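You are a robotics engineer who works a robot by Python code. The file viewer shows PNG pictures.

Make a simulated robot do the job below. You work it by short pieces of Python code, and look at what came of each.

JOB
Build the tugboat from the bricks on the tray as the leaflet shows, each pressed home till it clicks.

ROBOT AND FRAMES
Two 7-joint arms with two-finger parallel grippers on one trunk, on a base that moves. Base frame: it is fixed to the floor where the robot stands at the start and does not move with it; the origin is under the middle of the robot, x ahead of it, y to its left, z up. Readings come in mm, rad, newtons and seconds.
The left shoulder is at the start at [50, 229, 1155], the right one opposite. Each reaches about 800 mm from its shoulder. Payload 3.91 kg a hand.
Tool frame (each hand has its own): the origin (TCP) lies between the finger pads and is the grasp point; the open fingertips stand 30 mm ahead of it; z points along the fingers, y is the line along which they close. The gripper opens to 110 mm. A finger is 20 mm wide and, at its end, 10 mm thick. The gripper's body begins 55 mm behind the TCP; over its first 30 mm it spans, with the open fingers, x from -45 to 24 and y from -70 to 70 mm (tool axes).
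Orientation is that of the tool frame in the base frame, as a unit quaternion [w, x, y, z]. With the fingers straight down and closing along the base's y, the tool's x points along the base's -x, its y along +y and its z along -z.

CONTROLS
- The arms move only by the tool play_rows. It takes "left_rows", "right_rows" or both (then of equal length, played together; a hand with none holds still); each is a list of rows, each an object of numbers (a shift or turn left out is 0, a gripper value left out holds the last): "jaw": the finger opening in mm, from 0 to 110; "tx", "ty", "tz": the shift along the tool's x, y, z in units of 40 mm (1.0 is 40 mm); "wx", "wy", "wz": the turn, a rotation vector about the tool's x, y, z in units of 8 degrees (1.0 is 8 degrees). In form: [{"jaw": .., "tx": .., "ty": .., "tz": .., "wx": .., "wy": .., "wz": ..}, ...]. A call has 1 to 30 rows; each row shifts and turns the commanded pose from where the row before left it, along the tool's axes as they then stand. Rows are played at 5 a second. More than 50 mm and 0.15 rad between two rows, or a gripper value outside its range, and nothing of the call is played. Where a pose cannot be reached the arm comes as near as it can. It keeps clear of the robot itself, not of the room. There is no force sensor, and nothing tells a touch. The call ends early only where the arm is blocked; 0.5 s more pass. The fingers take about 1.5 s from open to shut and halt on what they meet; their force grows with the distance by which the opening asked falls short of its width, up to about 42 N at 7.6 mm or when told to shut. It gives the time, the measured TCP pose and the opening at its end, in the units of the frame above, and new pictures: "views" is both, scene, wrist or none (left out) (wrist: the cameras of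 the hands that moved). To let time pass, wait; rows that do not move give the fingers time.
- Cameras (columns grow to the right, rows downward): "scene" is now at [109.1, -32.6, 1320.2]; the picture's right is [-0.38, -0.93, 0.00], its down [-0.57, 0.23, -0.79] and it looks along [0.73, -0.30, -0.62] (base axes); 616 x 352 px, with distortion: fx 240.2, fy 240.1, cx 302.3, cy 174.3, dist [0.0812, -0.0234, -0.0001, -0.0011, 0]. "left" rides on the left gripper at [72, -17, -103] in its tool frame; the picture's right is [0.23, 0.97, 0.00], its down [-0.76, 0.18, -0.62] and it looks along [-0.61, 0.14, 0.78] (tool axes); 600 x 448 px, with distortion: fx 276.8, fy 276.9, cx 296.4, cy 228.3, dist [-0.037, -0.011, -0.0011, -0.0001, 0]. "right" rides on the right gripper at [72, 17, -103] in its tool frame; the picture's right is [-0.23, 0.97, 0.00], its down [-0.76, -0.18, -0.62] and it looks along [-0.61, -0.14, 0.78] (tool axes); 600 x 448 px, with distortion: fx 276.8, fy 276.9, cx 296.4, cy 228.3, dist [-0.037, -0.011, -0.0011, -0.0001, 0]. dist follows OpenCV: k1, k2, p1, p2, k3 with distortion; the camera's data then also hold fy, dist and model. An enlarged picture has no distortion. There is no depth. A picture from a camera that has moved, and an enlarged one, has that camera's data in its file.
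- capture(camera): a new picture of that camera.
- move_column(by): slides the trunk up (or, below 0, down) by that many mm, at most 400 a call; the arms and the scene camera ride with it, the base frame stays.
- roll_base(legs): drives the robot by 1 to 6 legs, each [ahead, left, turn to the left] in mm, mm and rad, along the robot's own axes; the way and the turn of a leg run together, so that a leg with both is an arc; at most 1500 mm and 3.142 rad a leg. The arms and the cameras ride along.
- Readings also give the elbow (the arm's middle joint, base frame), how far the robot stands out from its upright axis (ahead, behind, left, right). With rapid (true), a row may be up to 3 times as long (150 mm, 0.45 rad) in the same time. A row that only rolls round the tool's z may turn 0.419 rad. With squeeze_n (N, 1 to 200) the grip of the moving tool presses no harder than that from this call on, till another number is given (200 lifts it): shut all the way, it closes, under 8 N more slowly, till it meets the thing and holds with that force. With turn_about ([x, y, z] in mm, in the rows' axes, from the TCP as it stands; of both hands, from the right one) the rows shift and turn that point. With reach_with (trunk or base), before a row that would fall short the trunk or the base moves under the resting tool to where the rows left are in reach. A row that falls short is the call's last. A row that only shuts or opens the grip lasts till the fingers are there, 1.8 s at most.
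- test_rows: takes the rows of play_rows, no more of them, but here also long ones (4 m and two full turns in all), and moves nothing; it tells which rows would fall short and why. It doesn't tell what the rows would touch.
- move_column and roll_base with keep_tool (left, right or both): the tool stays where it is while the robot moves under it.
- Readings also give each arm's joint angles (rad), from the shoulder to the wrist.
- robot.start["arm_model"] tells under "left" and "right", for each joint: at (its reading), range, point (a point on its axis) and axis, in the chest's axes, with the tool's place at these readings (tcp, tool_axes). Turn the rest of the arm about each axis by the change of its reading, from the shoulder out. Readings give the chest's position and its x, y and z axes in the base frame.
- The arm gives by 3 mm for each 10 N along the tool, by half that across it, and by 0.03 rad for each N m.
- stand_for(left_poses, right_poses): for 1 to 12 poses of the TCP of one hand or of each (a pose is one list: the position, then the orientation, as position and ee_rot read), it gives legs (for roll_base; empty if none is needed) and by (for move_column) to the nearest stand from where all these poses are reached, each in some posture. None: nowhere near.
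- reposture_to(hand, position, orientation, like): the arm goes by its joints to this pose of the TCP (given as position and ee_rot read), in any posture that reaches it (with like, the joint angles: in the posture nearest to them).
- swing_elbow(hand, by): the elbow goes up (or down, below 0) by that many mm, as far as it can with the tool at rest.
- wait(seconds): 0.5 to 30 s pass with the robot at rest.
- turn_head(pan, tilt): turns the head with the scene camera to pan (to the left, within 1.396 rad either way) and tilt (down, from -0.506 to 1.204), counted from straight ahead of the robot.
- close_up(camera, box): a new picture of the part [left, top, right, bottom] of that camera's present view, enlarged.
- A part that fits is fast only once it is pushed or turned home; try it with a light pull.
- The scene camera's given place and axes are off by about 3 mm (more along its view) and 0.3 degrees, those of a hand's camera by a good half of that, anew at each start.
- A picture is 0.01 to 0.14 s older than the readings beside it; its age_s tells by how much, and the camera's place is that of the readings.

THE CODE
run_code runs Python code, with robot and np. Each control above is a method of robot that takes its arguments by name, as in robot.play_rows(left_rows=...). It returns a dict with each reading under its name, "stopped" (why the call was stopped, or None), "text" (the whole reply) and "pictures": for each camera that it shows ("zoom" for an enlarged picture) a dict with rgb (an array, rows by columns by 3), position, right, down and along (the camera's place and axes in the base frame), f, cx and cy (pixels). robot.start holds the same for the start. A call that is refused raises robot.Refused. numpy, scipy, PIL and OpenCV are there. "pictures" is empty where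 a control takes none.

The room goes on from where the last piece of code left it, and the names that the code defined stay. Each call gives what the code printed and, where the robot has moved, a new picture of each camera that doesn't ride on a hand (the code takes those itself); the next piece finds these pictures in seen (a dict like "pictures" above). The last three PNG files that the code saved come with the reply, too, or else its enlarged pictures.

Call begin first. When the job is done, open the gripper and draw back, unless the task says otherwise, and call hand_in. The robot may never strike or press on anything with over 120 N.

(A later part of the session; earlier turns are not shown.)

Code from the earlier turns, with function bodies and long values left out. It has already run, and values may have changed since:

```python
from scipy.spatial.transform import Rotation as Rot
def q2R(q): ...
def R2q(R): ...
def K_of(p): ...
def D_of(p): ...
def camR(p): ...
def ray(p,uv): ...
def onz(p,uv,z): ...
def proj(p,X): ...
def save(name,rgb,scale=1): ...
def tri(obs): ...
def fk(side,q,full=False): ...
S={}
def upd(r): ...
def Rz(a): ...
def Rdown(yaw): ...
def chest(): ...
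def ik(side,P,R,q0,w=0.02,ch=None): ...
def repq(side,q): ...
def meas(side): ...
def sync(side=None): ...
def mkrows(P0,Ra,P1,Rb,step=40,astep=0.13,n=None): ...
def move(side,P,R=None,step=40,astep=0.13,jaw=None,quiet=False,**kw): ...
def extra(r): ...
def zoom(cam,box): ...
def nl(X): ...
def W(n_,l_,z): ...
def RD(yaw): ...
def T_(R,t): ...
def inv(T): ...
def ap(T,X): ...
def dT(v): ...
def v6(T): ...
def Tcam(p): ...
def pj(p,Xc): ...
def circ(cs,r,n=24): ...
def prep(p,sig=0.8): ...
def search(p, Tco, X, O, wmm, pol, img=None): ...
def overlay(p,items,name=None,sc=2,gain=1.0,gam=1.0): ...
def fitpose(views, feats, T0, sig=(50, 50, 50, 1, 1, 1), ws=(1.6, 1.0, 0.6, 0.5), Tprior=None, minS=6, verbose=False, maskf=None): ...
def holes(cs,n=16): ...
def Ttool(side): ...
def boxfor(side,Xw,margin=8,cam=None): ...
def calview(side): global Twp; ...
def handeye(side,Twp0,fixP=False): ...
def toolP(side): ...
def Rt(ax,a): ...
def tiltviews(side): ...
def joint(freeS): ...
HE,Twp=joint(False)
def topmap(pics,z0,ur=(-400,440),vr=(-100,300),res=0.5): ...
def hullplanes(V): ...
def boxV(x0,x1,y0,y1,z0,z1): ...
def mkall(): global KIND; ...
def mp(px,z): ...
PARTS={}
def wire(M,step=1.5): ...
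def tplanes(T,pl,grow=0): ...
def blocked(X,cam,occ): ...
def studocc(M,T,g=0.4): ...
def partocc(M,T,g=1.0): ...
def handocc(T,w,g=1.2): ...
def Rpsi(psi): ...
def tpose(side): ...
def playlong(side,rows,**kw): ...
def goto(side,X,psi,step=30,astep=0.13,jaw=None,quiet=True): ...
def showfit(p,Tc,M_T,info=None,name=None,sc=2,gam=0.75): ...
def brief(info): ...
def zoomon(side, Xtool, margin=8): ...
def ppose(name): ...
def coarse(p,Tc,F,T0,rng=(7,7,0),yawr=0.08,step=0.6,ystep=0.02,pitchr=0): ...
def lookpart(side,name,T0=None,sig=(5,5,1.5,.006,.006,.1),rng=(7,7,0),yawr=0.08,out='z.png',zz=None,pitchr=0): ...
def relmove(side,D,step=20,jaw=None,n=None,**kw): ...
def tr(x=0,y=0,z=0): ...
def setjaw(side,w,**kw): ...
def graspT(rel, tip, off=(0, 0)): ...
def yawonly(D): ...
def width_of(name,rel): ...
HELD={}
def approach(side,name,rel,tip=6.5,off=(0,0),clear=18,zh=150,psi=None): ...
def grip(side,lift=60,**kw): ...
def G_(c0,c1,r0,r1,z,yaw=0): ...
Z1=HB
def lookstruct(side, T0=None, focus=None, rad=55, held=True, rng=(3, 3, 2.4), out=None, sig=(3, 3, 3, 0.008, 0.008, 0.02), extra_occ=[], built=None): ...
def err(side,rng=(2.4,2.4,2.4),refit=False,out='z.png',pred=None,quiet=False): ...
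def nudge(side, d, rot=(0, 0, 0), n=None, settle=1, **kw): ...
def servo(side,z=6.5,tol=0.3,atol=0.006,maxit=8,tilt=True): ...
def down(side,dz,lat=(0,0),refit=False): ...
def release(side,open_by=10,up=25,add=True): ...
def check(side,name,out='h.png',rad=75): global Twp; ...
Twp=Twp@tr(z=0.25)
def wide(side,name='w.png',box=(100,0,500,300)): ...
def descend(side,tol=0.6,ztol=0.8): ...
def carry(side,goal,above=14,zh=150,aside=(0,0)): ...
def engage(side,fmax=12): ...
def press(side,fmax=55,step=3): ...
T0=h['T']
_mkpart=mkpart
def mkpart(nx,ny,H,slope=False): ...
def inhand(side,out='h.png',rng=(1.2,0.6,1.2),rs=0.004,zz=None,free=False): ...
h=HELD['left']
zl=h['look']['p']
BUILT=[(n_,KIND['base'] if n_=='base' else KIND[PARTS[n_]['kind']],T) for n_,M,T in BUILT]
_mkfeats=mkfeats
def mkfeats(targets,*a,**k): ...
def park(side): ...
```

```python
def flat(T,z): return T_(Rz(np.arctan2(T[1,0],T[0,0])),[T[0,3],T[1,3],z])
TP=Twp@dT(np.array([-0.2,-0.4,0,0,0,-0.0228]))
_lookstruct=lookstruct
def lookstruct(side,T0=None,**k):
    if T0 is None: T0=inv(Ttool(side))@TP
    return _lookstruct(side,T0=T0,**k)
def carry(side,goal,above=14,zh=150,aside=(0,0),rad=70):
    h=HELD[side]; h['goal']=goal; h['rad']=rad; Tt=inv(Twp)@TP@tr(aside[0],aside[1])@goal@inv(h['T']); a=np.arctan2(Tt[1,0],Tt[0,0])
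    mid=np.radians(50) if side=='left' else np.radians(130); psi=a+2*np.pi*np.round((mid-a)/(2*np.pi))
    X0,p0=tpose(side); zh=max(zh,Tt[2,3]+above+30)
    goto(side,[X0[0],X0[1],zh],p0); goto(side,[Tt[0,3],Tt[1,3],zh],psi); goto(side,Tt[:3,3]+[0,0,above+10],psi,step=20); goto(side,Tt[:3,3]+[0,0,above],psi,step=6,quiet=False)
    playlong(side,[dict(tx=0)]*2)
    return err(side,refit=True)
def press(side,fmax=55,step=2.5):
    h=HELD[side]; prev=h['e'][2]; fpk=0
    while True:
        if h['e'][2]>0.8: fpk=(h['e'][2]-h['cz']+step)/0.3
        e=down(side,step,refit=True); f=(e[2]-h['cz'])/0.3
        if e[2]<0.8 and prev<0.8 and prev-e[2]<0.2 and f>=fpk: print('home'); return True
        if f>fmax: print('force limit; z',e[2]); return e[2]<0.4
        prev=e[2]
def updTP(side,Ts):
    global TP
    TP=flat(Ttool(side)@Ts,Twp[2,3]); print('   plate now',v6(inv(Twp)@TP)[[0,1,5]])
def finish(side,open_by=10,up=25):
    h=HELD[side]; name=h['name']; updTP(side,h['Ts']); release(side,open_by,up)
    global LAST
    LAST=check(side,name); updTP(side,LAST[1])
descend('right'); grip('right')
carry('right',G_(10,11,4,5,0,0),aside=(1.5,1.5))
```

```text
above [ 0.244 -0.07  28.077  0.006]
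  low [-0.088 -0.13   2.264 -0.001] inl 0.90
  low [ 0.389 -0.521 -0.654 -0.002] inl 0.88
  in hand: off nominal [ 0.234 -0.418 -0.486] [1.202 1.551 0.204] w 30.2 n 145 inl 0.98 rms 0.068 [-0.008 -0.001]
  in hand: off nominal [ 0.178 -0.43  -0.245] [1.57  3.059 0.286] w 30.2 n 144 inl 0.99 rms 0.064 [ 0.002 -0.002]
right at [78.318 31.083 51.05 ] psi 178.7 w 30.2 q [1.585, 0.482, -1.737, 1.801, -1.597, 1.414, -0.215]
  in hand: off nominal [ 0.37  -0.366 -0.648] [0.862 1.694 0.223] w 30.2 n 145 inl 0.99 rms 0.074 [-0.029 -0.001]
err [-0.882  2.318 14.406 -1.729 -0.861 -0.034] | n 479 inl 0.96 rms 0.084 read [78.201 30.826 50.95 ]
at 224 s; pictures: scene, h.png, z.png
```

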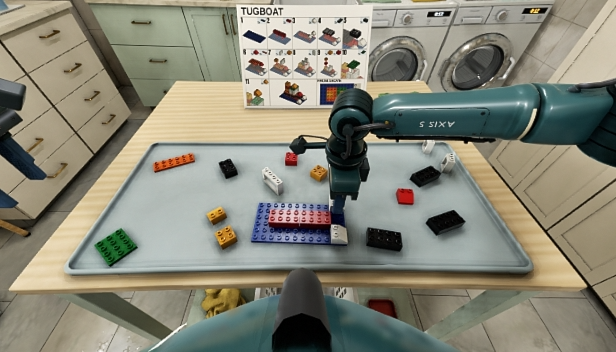

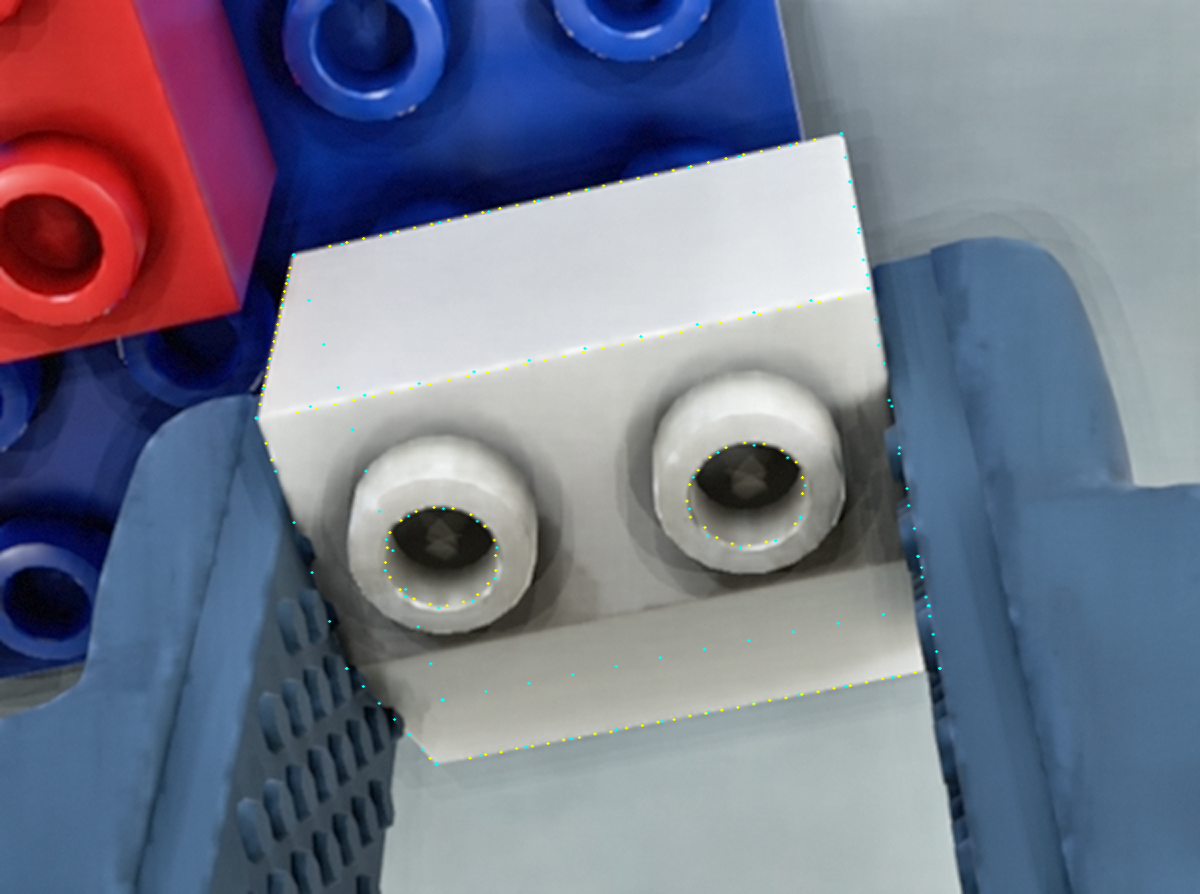

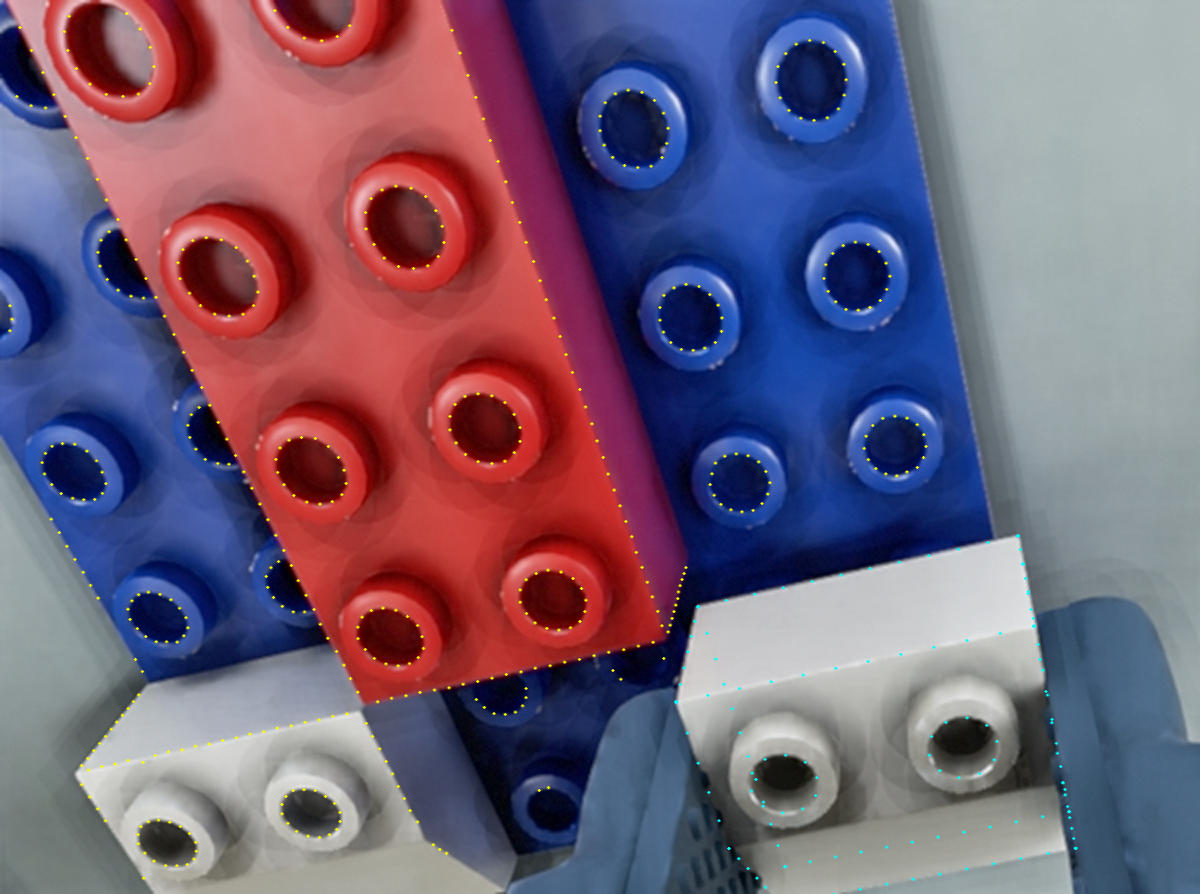

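```python
servo('right',tol=0.35)
ok=engage('right') and press('right',fmax=36)
if ok: finish('right')
```

```text
err [-0.03  -0.444  5.94  -2.135 -0.869  0.497] | n 453 inl 0.98 rms 0.072 read [80.268 28.186 42.95 ]
err [ 0.029 -0.027  5.915 -1.738 -0.89   0.019] | n 457 inl 0.97 rms 0.077 read [80.198 28.373 43.05 ]
aligned
err [ 0.152 -0.071  4.876 -2.042 -0.874 -0.201] | n 456 inl 0.97 rms 0.081 read [80.044 29.063 39.65 ]
      commanded z 4.6  -> about 1 N
err [-0.483 -0.111  3.464 -2.146 -0.839  0.187] | n 459 inl 0.97 rms 0.084 read [78.512 28.591 38.35 ]
      commanded z 3.3  -> about 0 N
err [-0.404  0.033  3.051 -0.824  0.282  0.467] | n 452 inl 0.98 rms 0.082 read [78.992 28.452 39.75 ]
      commanded z 2.0  -> about 3 N
engaged
  in hand: off nominal [ 0.4   -0.339 -0.657] [ 0.622 -2.161 -0.044] w 30.2 n 148 inl 0.95 rms 0.037 [-0.023  0.   ]
err [-0.359  0.071  3.032  1.092 -4.933 -0.173] | n 455 inl 0.96 rms 0.081 read [79.027 28.358 39.75 ]
      commanded z -0.5  -> about 12 N
  in hand: off nominal [ 0.376 -0.354 -0.631] [ 0.745 -0.941 -0.023] w 30.2 n 147 inl 0.86 rms 0.037 [-0.021 -0.   ]
err [-0.329  0.052  2.933  1.214 -6.262 -0.553] | n 454 inl 0.97 rms 0.080 read [78.898 28.416 39.65 ]
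      commanded z -3.0  -> about 20 N
  in hand: off nominal [ 0.368 -0.359 -0.625] [ 1.056 -0.47  -0.73 ] w 30.2 n 146 inl 0.84 rms 0.048 [-0.02 -0.  ]
err [-0.324  0.06   2.933  1.189 -7.807 -0.164] | n 455 inl 0.96 rms 0.083 read [78.805 28.381 39.65 ]
      commanded z -5.5  -> about 28 N
  in hand: off nominal [ 0.368 -0.359 -0.626] [ 1.035 -0.566 -0.577] w 30.2 n 147 inl 0.84 rms 0.044 [-0.017 -0.001]
err [-0.321  0.066  2.899  1.062 -9.402 -0.525] | n 453 inl 0.96 rms 0.078 read [78.805 28.381 39.55 ]
      commanded z -8.0  -> about 36 N
force limit; z 2.8994099249801764
at 229 s; pictures: scene, h.png, z.png
```

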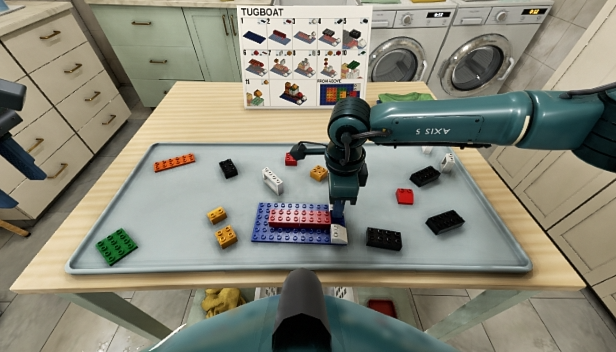

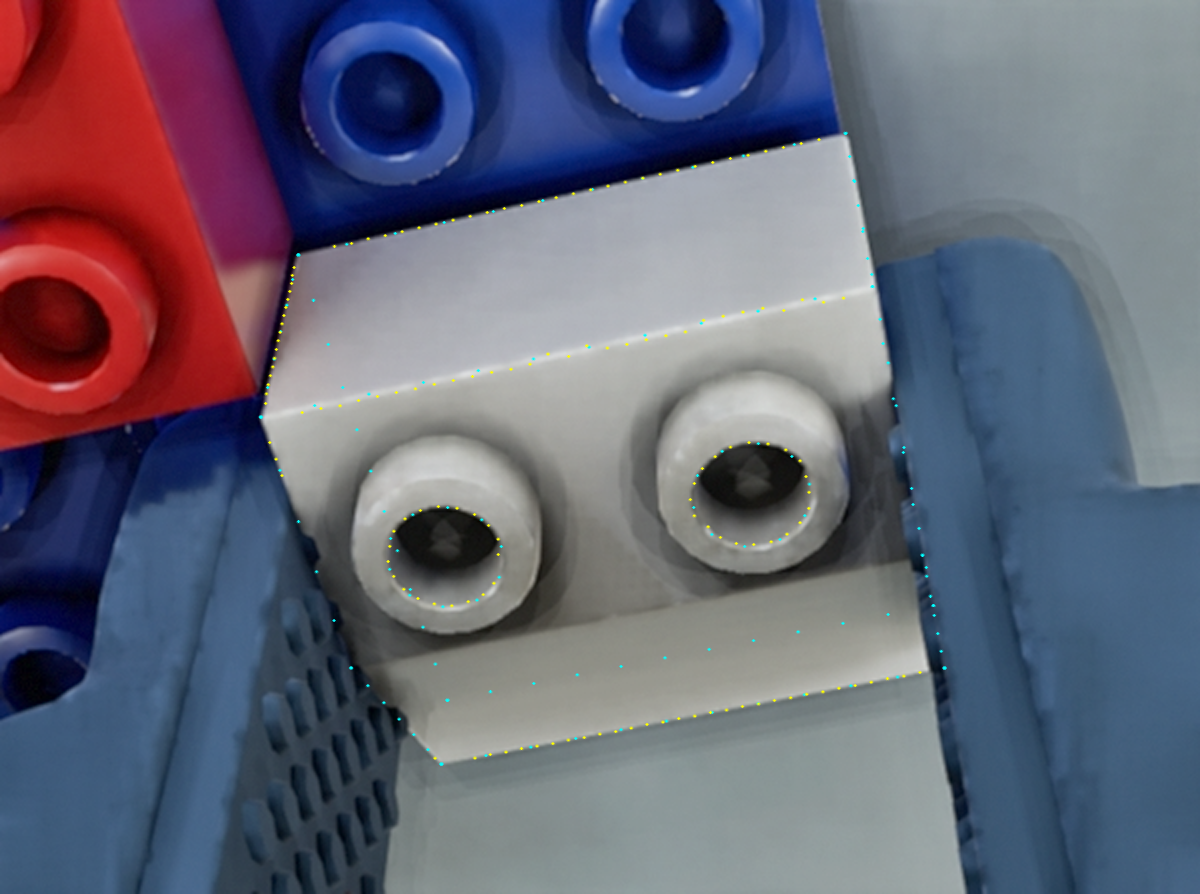

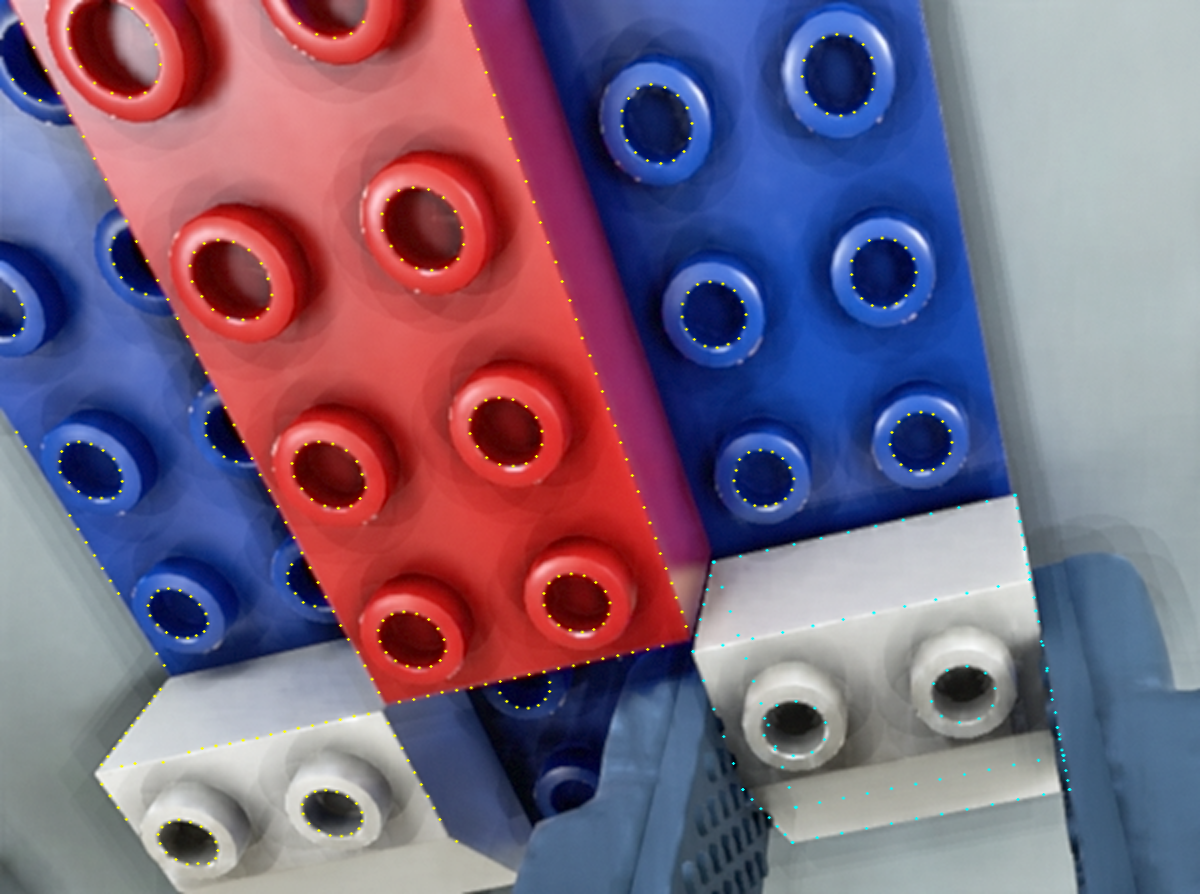

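```python
h=HELD['right']
nudge('right',[0,0,9.0]); e=err('right',refit=True); print(h['cz'])
updTP('right',h['Ts'])
ps_=robot.capture(camera='scene')['pictures']['scene']
def scenezoom(Xp,margin=6):
    p=robot.capture(camera='scene')['pictures']['scene']; uv=proj(p,ap(TP,Xp))
    return zoom('scene',[uv[:,0].min()-margin,uv[:,1].min()-margin,uv[:,0].max()+margin,uv[:,1].max()+margin])
zz=scenezoom(boxV(20,100,-50,60,0,30)); save('s.png',zz['rgb'],2)
```

```text
in hand: off nominal [ 0.394 -0.346 -0.664] [ 0.569 -2.66   0.081] w 30.2 n 148 inl 0.95 rms 0.036 [-0.024  0.001]
err [ 0.314 -0.026  2.747  0.056 -5.392 -0.188] | n 456 inl 0.97 rms 0.082 read [80.231 29.134 38.85 ]
1.015186287810173
   plate now [ 0.505 -1.432 -0.021]
at 229 s; pictures: scene, h.png, z.png, s.png
```

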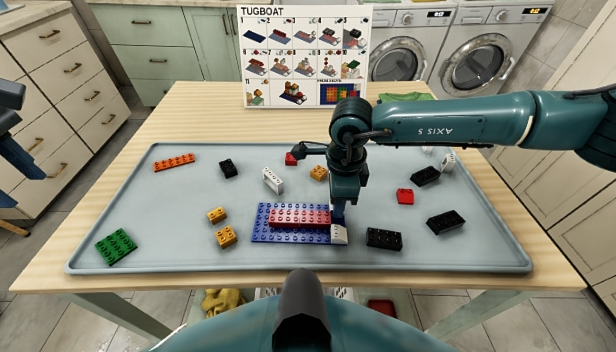

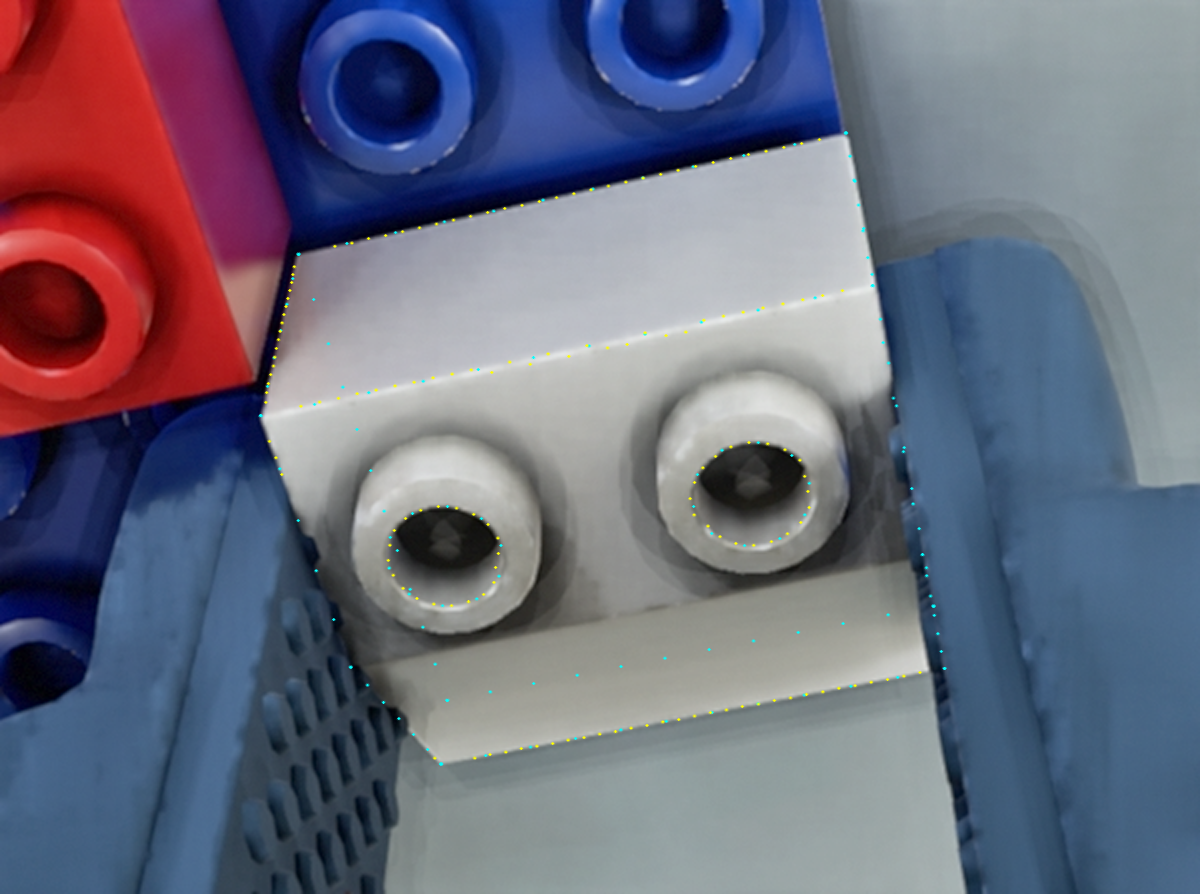

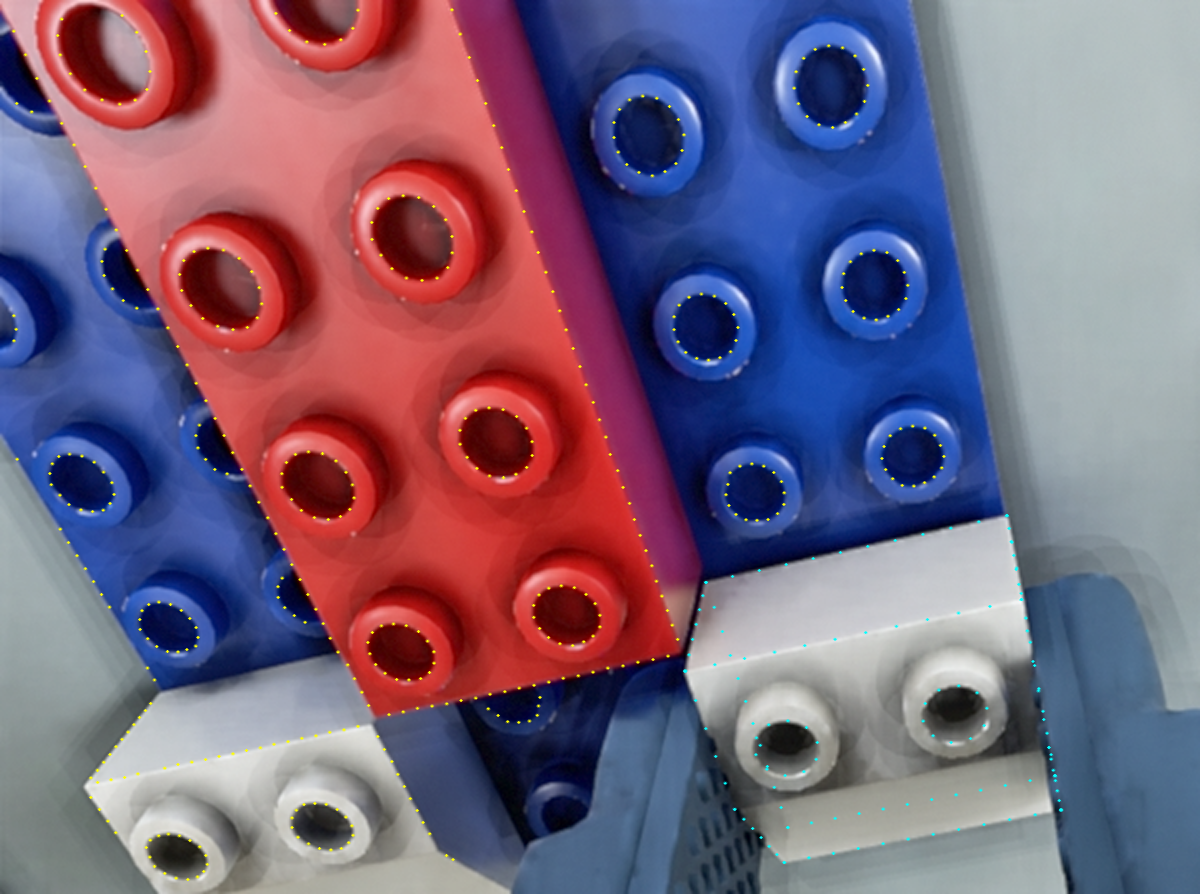

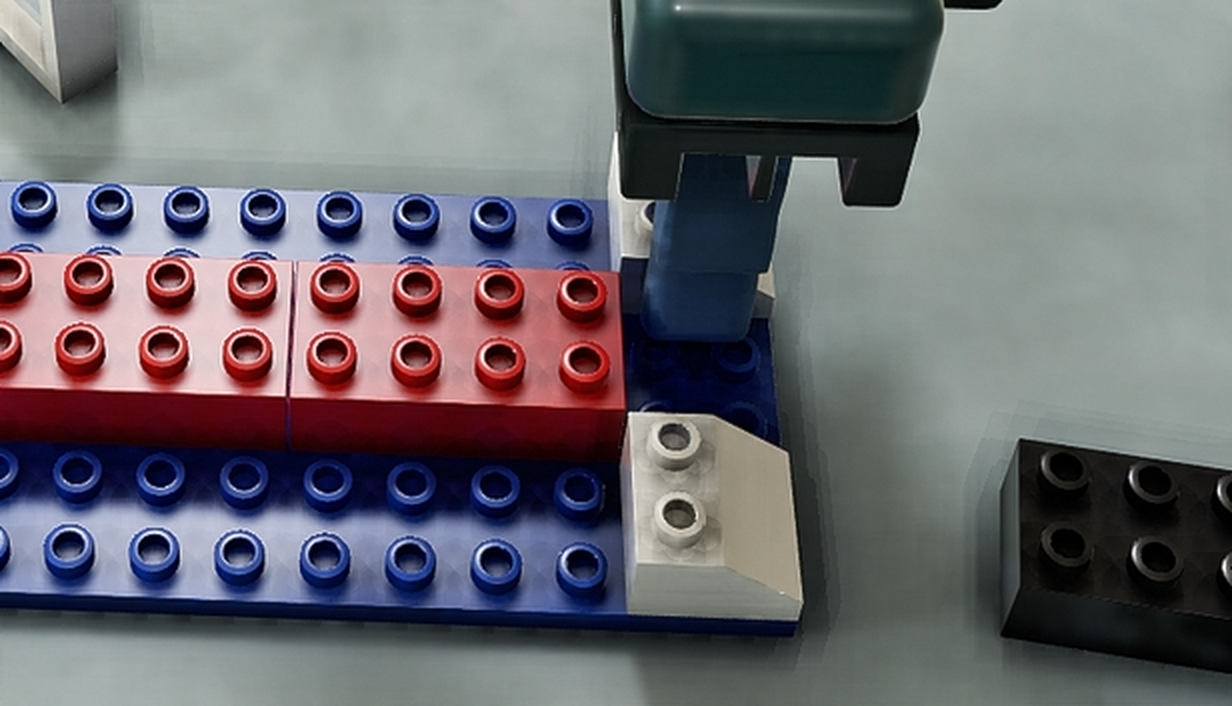

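```python
ok=press('right',fmax=36)
if ok: finish('right')
```

```text
in hand: off nominal [ 0.39  -0.35  -0.653] [ 0.543 -2.574  0.418] w 30.2 n 148 inl 0.95 rms 0.038 [-0.027  0.   ]
err [ 0.637 -0.151  1.788  0.316 -4.347 -0.837] | n 444 inl 0.96 rms 0.070 read [80.231 29.134 38.55 ]
      commanded z -1.5  -> about 11 N
  in hand: off nominal [ 0.351 -0.364 -0.604] [ 0.901 -3.29   0.074] w 30.2 n 148 inl 0.99 rms 0.040 [-0.03   0.001]
err [ 0.687 -0.177 -0.206 -0.522 -5.976 -0.402] | n 438 inl 0.97 rms 0.082 read [81.047 30.084 35.45 ]
      commanded z -4.0  -> about 13 N
  in hand: off nominal [ 0.322 -0.376 -0.56 ] [ 0.989 -3.481 -0.018] w 30.2 n 147 inl 0.99 rms 0.044 [-0.03   0.001]
err [ 0.714 -0.214 -1.279 -0.47  -5.285 -0.797] | n 440 inl 0.98 rms 0.076 read [79.632 29.87  34.65 ]
      commanded z -6.5  -> about 17 N
  in hand: off nominal [ 0.34  -0.366 -0.591] [ 1.062 -3.358  0.108] w 30.2 n 147 inl 0.97 rms 0.044 [-0.034  0.001]
err [ 0.698 -0.196 -1.277 -0.35  -5.101 -0.757] | n 443 inl 0.95 rms 0.074 read [79.632 29.87  34.65 ]
      commanded z -9.0  -> about 26 N
home
   plate now [-0.518 -0.417 -0.022]
check wsB [ 0.492 -0.131 -0.815 -2.407 -6.31  -0.828] n 158 inl 1.00 rms 0.030 bias [-0.026 -0.001] sd [0.172 0.141 0.355 5.4   2.648 3.543]
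   plate moved [ -0.392  -4.513  -0.937   2.303  -0.836 -32.563]
   plate now [-0.392 -4.513 -0.033]
at 234 s; pictures: scene, z.png, h.png
```

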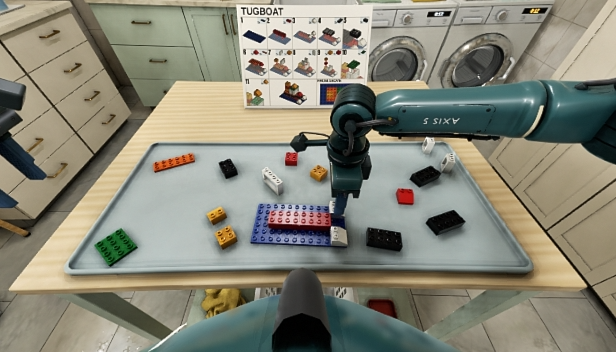

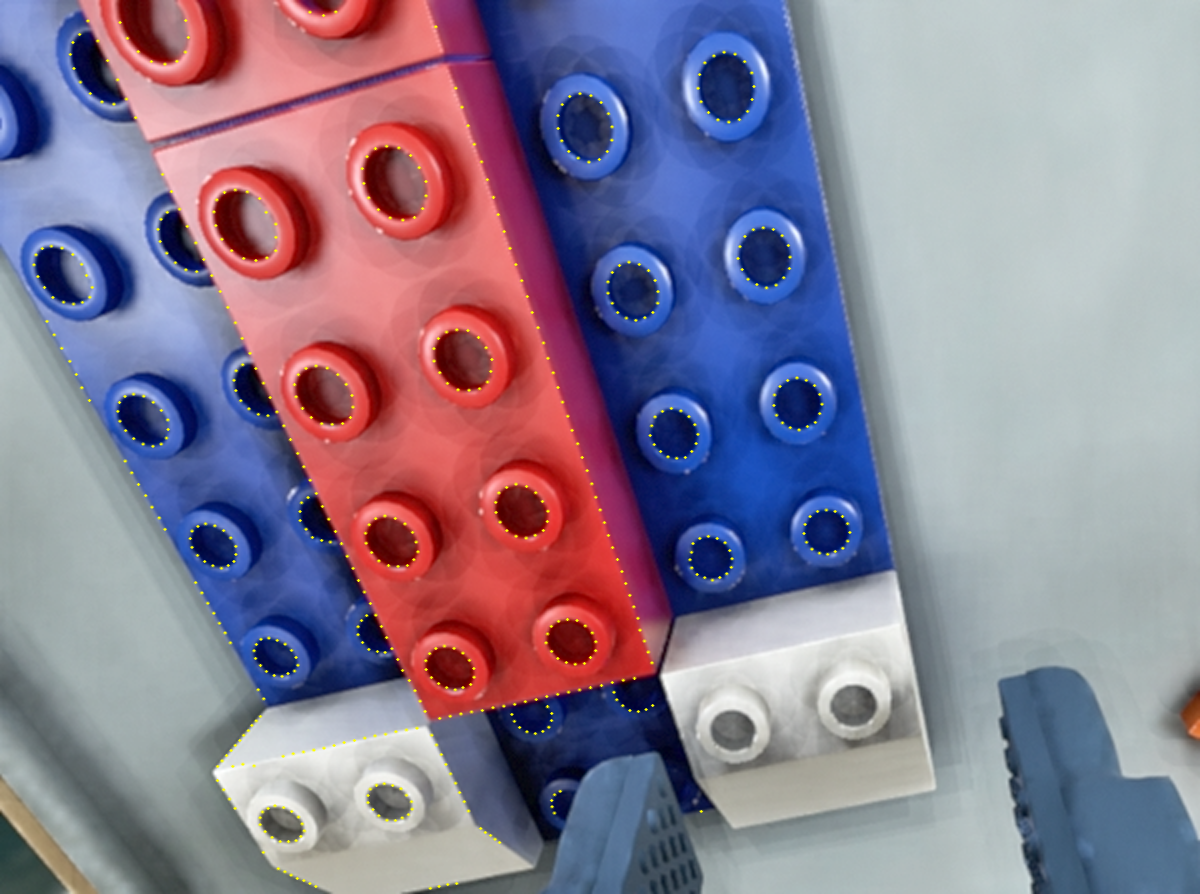

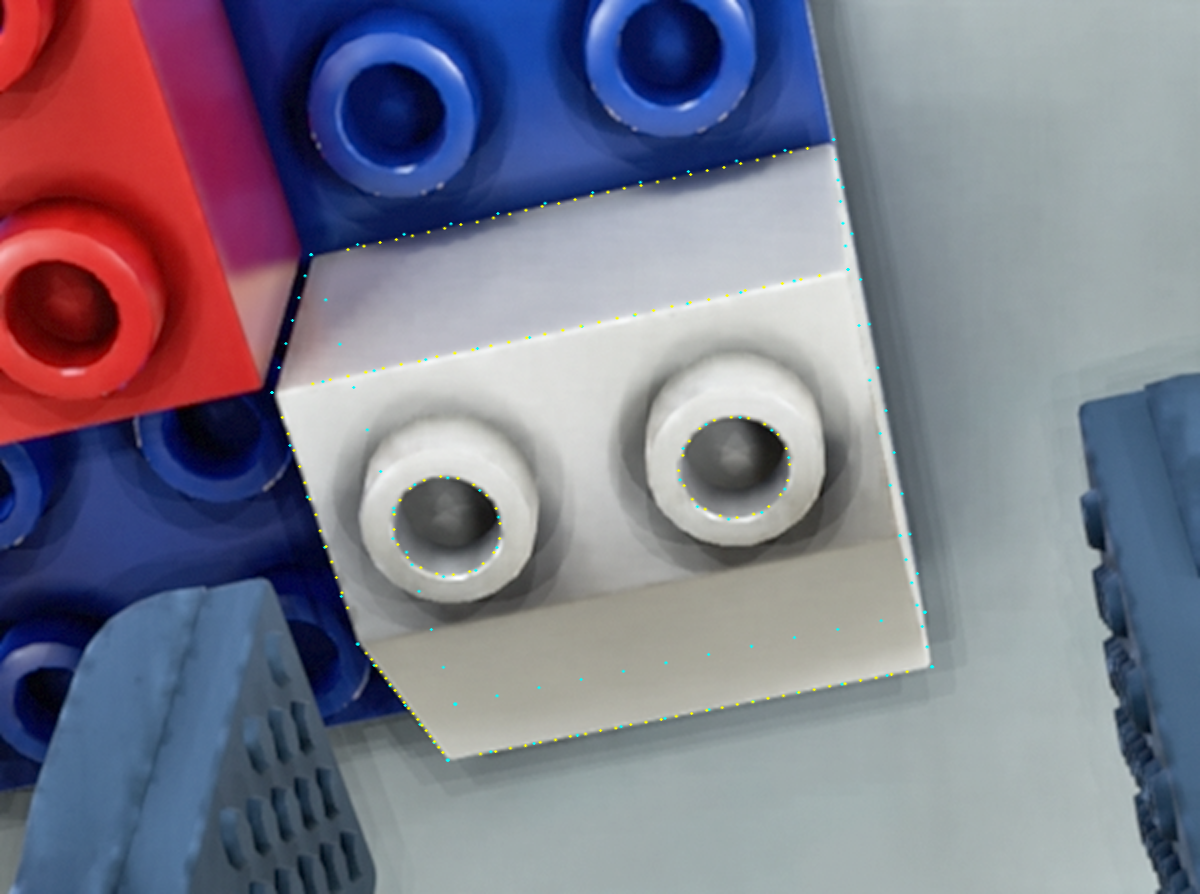

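```python
print('tool in plate frame',v6(inv(LAST[1]))[:3],'read',tpose('right'),S['right_width'])
def rebuild():
    global BUILT
    mkall(); BUILT=[(n_,KIND['base'] if n_=='base' else KIND[PARTS[n_]['kind']],T) for n_,M,T in BUILT]
side='right'; Ts0=LAST[1]; views=[]
for Xp in (boxV(64,96,16,48,0,23),boxV(0,64,-16,16,0,23),boxV(64,96,-48,-16,0,23),boxV(-10,64,16,48,0,4),boxV(-10,64,-48,-16,0,4)):
    views.append((zoomon(side,ap(Ts0,Xp),12),inv(HE[side])))
for HS,GAP in [(4.15,0.17),(4.15,0.25),(4.15,0.32),(4.4,0.25),(4.4,0.32),(4.4,0.4),(4.6,0.32)]:
    rebuild(); Ti=inv(Ts0); cam=ap(Ti,HE[side][:3,3]); ho=handocc(Ti,S[side+'_width'])
    F=mkfeats([(M,T) for n_,M,T in BUILT],ho,cam,nh=16,estep=1.5)
    Ts,i1=fitpose(views,F,Ts0,ws=(.6,.5)); s='HS %.2f GAP %.2f all rms %.3f %s'%(HS,GAP,i1['rms'],i1['bias'])
    for name,vi in (('wsB',0),('redB',1),('wsA',2)):
        g=PARTS[name]['goal']; M=KIND[PARTS[name]['kind']]; T0=Ts@g; Tj=inv(T0); occ=handocc(Tj,S[side+'_width'])
        for n_,M2,T2 in BUILT[1:]:
            if n_!=name: occ+=partocc(M2,inv(g)@T2,0.8)
        T,i2=fitpose([views[vi]],mkfeats([(M,np.eye(4))],occ,ap(Tj,HE[side][:3,3])),T0,sig=(3,3,3,.004,.004,.004),ws=(.6,.5,.45))
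        s+=' | %s %s %.3f'%(name,(inv(Ts)@T)[:3,3]-g[:3,3],i2['rms'])
    print(s)
```

```text
tool in plate frame [79.393 36.982 58.338] read (array([80.112, 29.731, 57.55 ]), np.float64(3.118786907552001)) 41.1
HS 4.15 GAP 0.17 all rms 0.092 [ 0.004 -0.056] | wsB [ 0.417 -0.084 -0.76 ] 0.040 | redB [ 0.135 -0.197 -0.353] 0.067 | wsA [ 0.569 -0.707 -1.021] 0.045
HS 4.15 GAP 0.25 all rms 0.091 [0.004 0.017] | wsB [ 0.105  0.012 -0.108] 0.044 | redB [ 0.051 -0.042  0.022] 0.060 | wsA [ 0.26  -0.325 -0.369] 0.042
HS 4.15 GAP 0.32 all rms 0.091 [0.006 0.076] | wsB [-0.18   0.106  0.503] 0.051 | redB [-0.037  0.101  0.375] 0.076 | wsA [-0.006  0.005  0.203] 0.051
HS 4.40 GAP 0.25 all rms 0.105 [0.002 0.029] | wsB [ 0.155 -0.026 -0.125] 0.057 | redB [ 0.085 -0.095  0.004] 0.064 | wsA [ 0.33  -0.43  -0.448] 0.046
HS 4.40 GAP 0.32 all rms 0.102 [0.005 0.08 ] | wsB [-0.145  0.08   0.535] 0.058 | redB [0.021 0.045 0.296] 0.067 | wsA [ 0.053 -0.082  0.159] 0.050
HS 4.40 GAP 0.40 all rms 0.104 [0.005 0.163] | wsB [-0.456  0.169  1.189] 0.057 | redB [-0.05   0.201  0.66 ] 0.078 | wsA [-0.268  0.304  0.843] 0.054
HS 4.60 GAP 0.32 all rms 0.118 [0.006 0.086] | wsB [-0.129  0.066  0.612] 0.059 | redB [0.047 0.005 0.267] 0.084 | wsA [ 0.066 -0.105  0.228] 0.054
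at 234 s; pictures: 504_zoom.png, 505_zoom.png, 506_zoom.png
```

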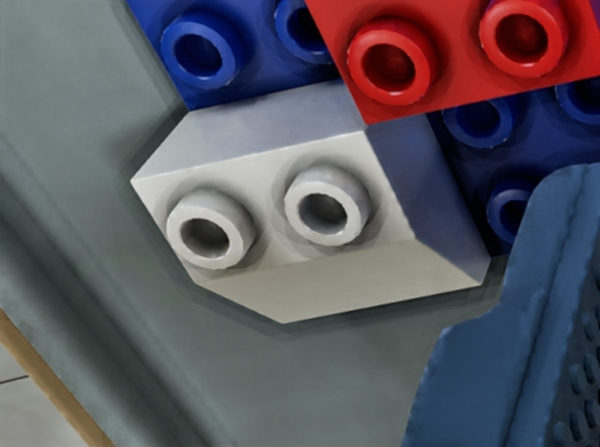

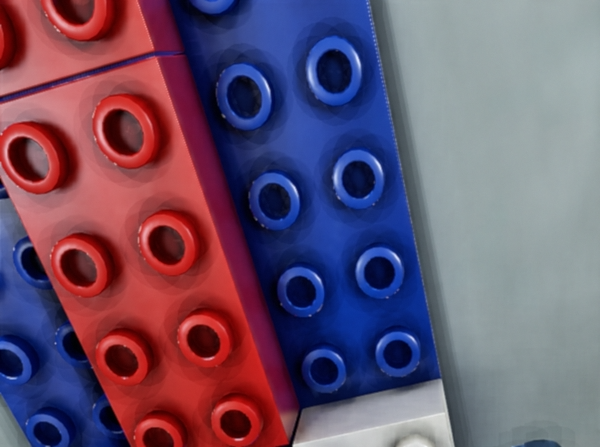

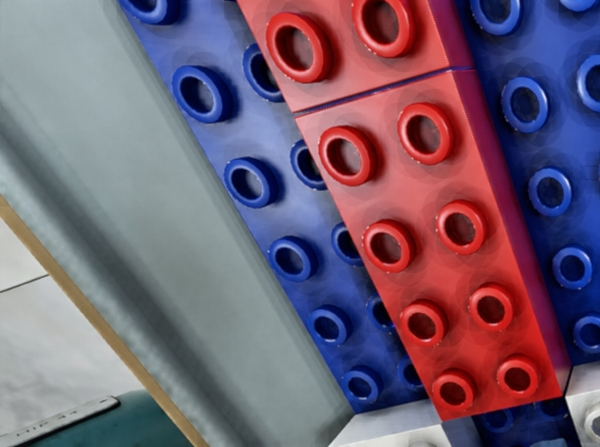

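```python
HS,GAP=4.15,0.26; rebuild()
HE['right']=tr(0,0.3,0)@HE['right']
from scipy.spatial import cKDTree
def surf(V,step=2):
    lo,hi=V.min(0),V.max(0); g=np.meshgrid(*[np.linspace(a,b,max(2,int((b-a)/step)+1)) for a,b in zip(lo,hi)],indexing='ij'); return np.array(g).reshape(3,-1).T
def clearance(Ttw,jaw,skip):
    pts=np.vstack([surf(boxV(-10,10,s*jaw/2,s*(jaw/2+10),5,30)) for s in(-1,1)]+[surf(boxV(-12,12,s*jaw/2,s*(jaw/2+20),-55,8),3) for s in(-1,1)])
    X=ap(Ttw,pts); out=[]
    items=[(k,KIND[d['kind']],d['Tw']) for k,d in PARTS.items() if d['state']=='tray' and k!=skip]+[(n_,M,TP@T) for n_,M,T in BUILT]
    for k,M,T in items:
        Y=ap(inv(T),X); lo=M['V'].min(0); hi=M['V'].max(0)+[0,0,4.5]; dd=np.linalg.norm(np.maximum(np.maximum(lo-Y,Y-hi),0),axis=1).min(); out.append((round(float(dd),1),k))
    return sorted(out)[:3]
_approach=approach
def approach(side,name,rel,tip=8,off=(0,0),clear=18,**k):
    print('clearance',clearance(PARTS[name]['Tw']@inv(graspT(rel,tip,off)),min(110,width_of(name,rel)+clear),name))
    return _approach(side,name,rel,tip=tip,off=off,clear=clear,**k)
def release(side,open_by=10,up=25,add=True):
    h=HELD[side]; nudge(side,[0,0,h['e'][2]-h['cz']-1.5]); setjaw(side,min(110,S[side+'_width']+1.5+open_by))
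    relmove(side,tr(z=-up-1.5),step=10); playlong(side,[dict(tx=0)]); name=h['name']; PARTS[name]['state']='built'; PARTS[name]['goal']=h['goal']; PARTS[name]['Tw']=TP@h['goal']
    if add: BUILT.append((name,KIND[PARTS[name]['kind']],h['goal']))
    HELD[side+'_last']=HELD.pop(side)
approach('right','bkA',np.pi/2,tip=7,clear=16); wide('right')
```

```text
clearance [(12.7, 'wsA'), (21.9, 'base'), (32.1, 'wsB')]
right at [165.706 -40.862  63.95 ] psi 79.6 w 79.1 q [1.703, 0.822, -1.843, 2.197, -1.597, 1.377, 1.557]
look n 400 inl 0.94 rms 0.068 bias [ 0.091 -0.005] sd [0.069 0.072 0.157 2.427 3.362 1.729] [167.269 -39.83   -7.028   0.001   0.001  -0.164]
at 239 s; pictures: scene, z.png, w.png
```

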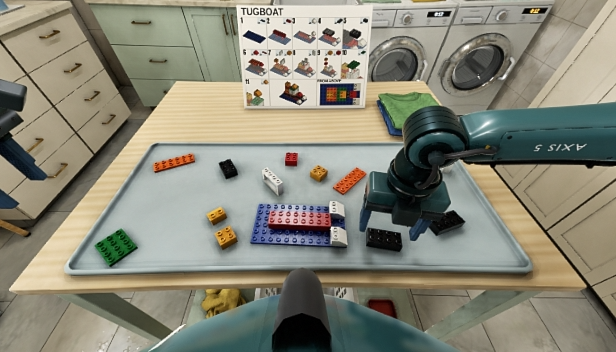

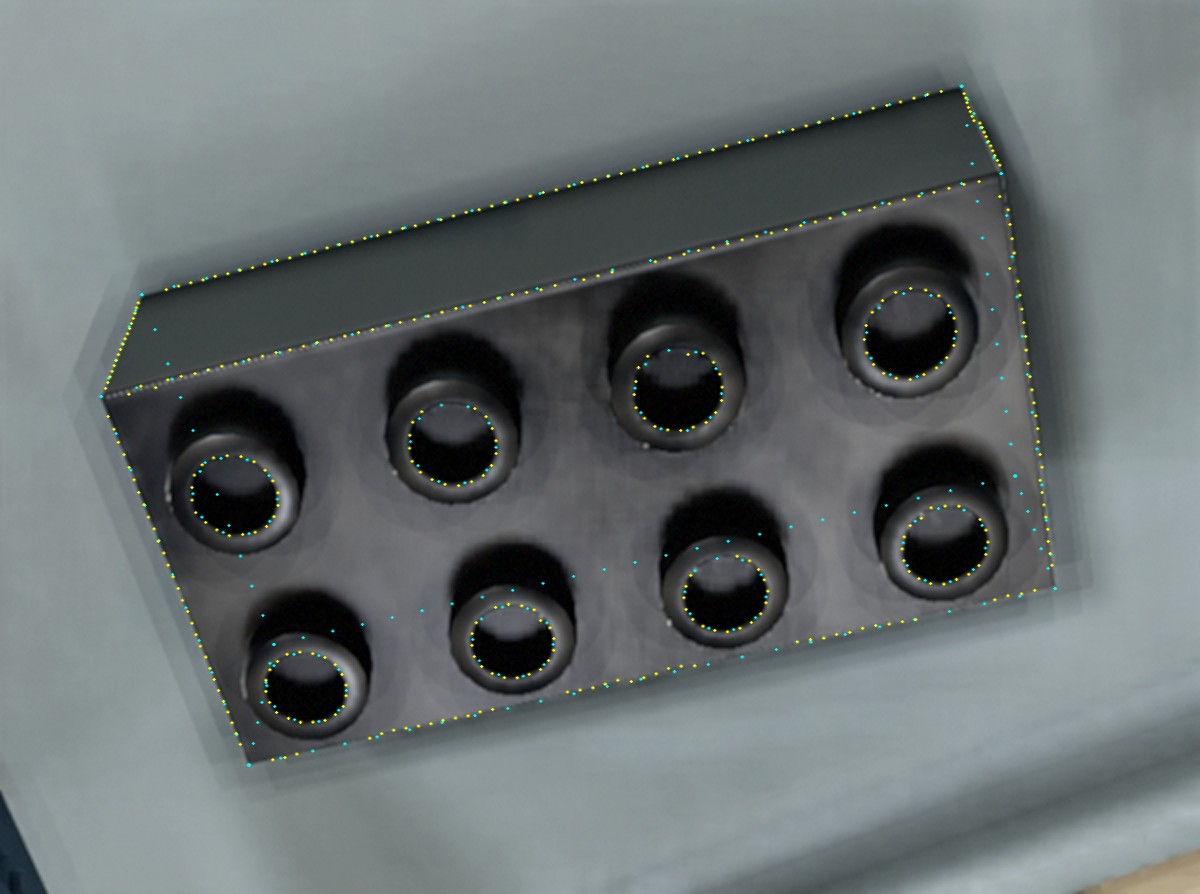

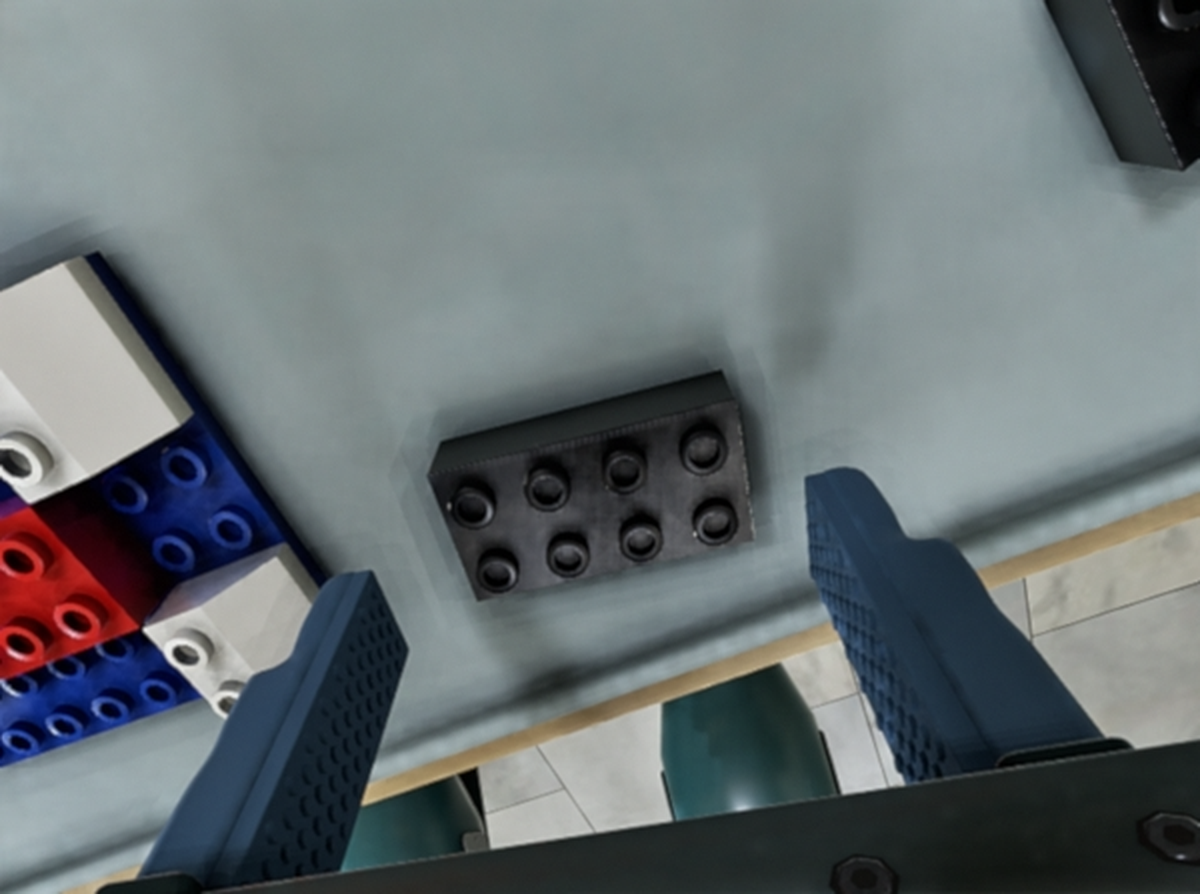

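```python
descend('right'); grip('right')
carry('right',G_(6,7,1,4,Z1,np.pi/2))
servo('right',tol=0.3)
```

```text
above [-0.264  0.016 27.095  0.007]
  low [-0.18  -1.991  3.199 -0.001] inl 0.97
  low [-0.022 -1.043  1.154 -0.001] inl 0.96
  low [ 0.158 -0.039  0.127 -0.001] inl 0.95
  in hand: off nominal [0.142 0.023 0.147] [ 1.469  0.945 -0.545] w 62.3 n 350 inl 0.96 rms 0.072 [ 0.068 -0.004]
  in hand: off nominal [0.143 0.015 0.085] [ 0.668  0.93  -0.464] w 62.3 n 350 inl 0.97 rms 0.074 [ 0.074 -0.004]
right at [14.602 -4.551 70.25 ] psi 178.3 w 62.3 q [1.611, 0.309, -1.71, 1.808, -1.56, 1.442, -0.031]
  in hand: off nominal [ 0.099 -0.019  0.303] [ 1.636  5.106 -1.591] w 62.3 n 345 inl 0.82 rms 0.108 [ 0.025 -0.007]
err [ 0.383  1.861 13.455 -3.286  4.645  2.701] | n 757 inl 0.90 rms 0.118 read [16.429 -5.143 70.45 ]
err [ 0.231 -0.397  6.47  -3.242  3.427  3.111] | n 678 inl 0.90 rms 0.117 read [16.091 -5.378 62.75 ]
err [ 0.568 -0.558  6.243 -3.36   4.196  2.889] | n 680 inl 0.88 rms 0.124 read [16.091 -5.378 62.85 ]
err [-0.524  0.502  6.279 -3.051  4.873  3.071] | n 668 inl 0.90 rms 0.124 read [15.234 -4.526 62.45 ]
err [-0.528  0.385  6.23  -3.311  4.761 -5.479] | n 662 inl 0.90 rms 0.125 read [15.269 -4.619 62.35 ]
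err [ 0.335  0.479  6.188 -3.206  4.404 -0.199] | n 673 inl 0.90 rms 0.116 read [15.808 -4.629 62.25 ]
err [-0.107 -0.339  6.148 -3.571  4.597  2.953] | n 665 inl 0.90 rms 0.125 read [16.442 -5.459 62.15 ]
err [ 0.032 -0.568  6.126 -3.064  3.946  2.727] | n 673 inl 0.89 rms 0.125 read [16.594 -5.294 62.15 ]
err [ 0.058 -0.536  6.136 -2.936  3.987  2.775] | n 674 inl 0.91 rms 0.125 read [16.594 -5.294 62.15 ]
at 258 s; pictures: scene, h.png, z.png
```

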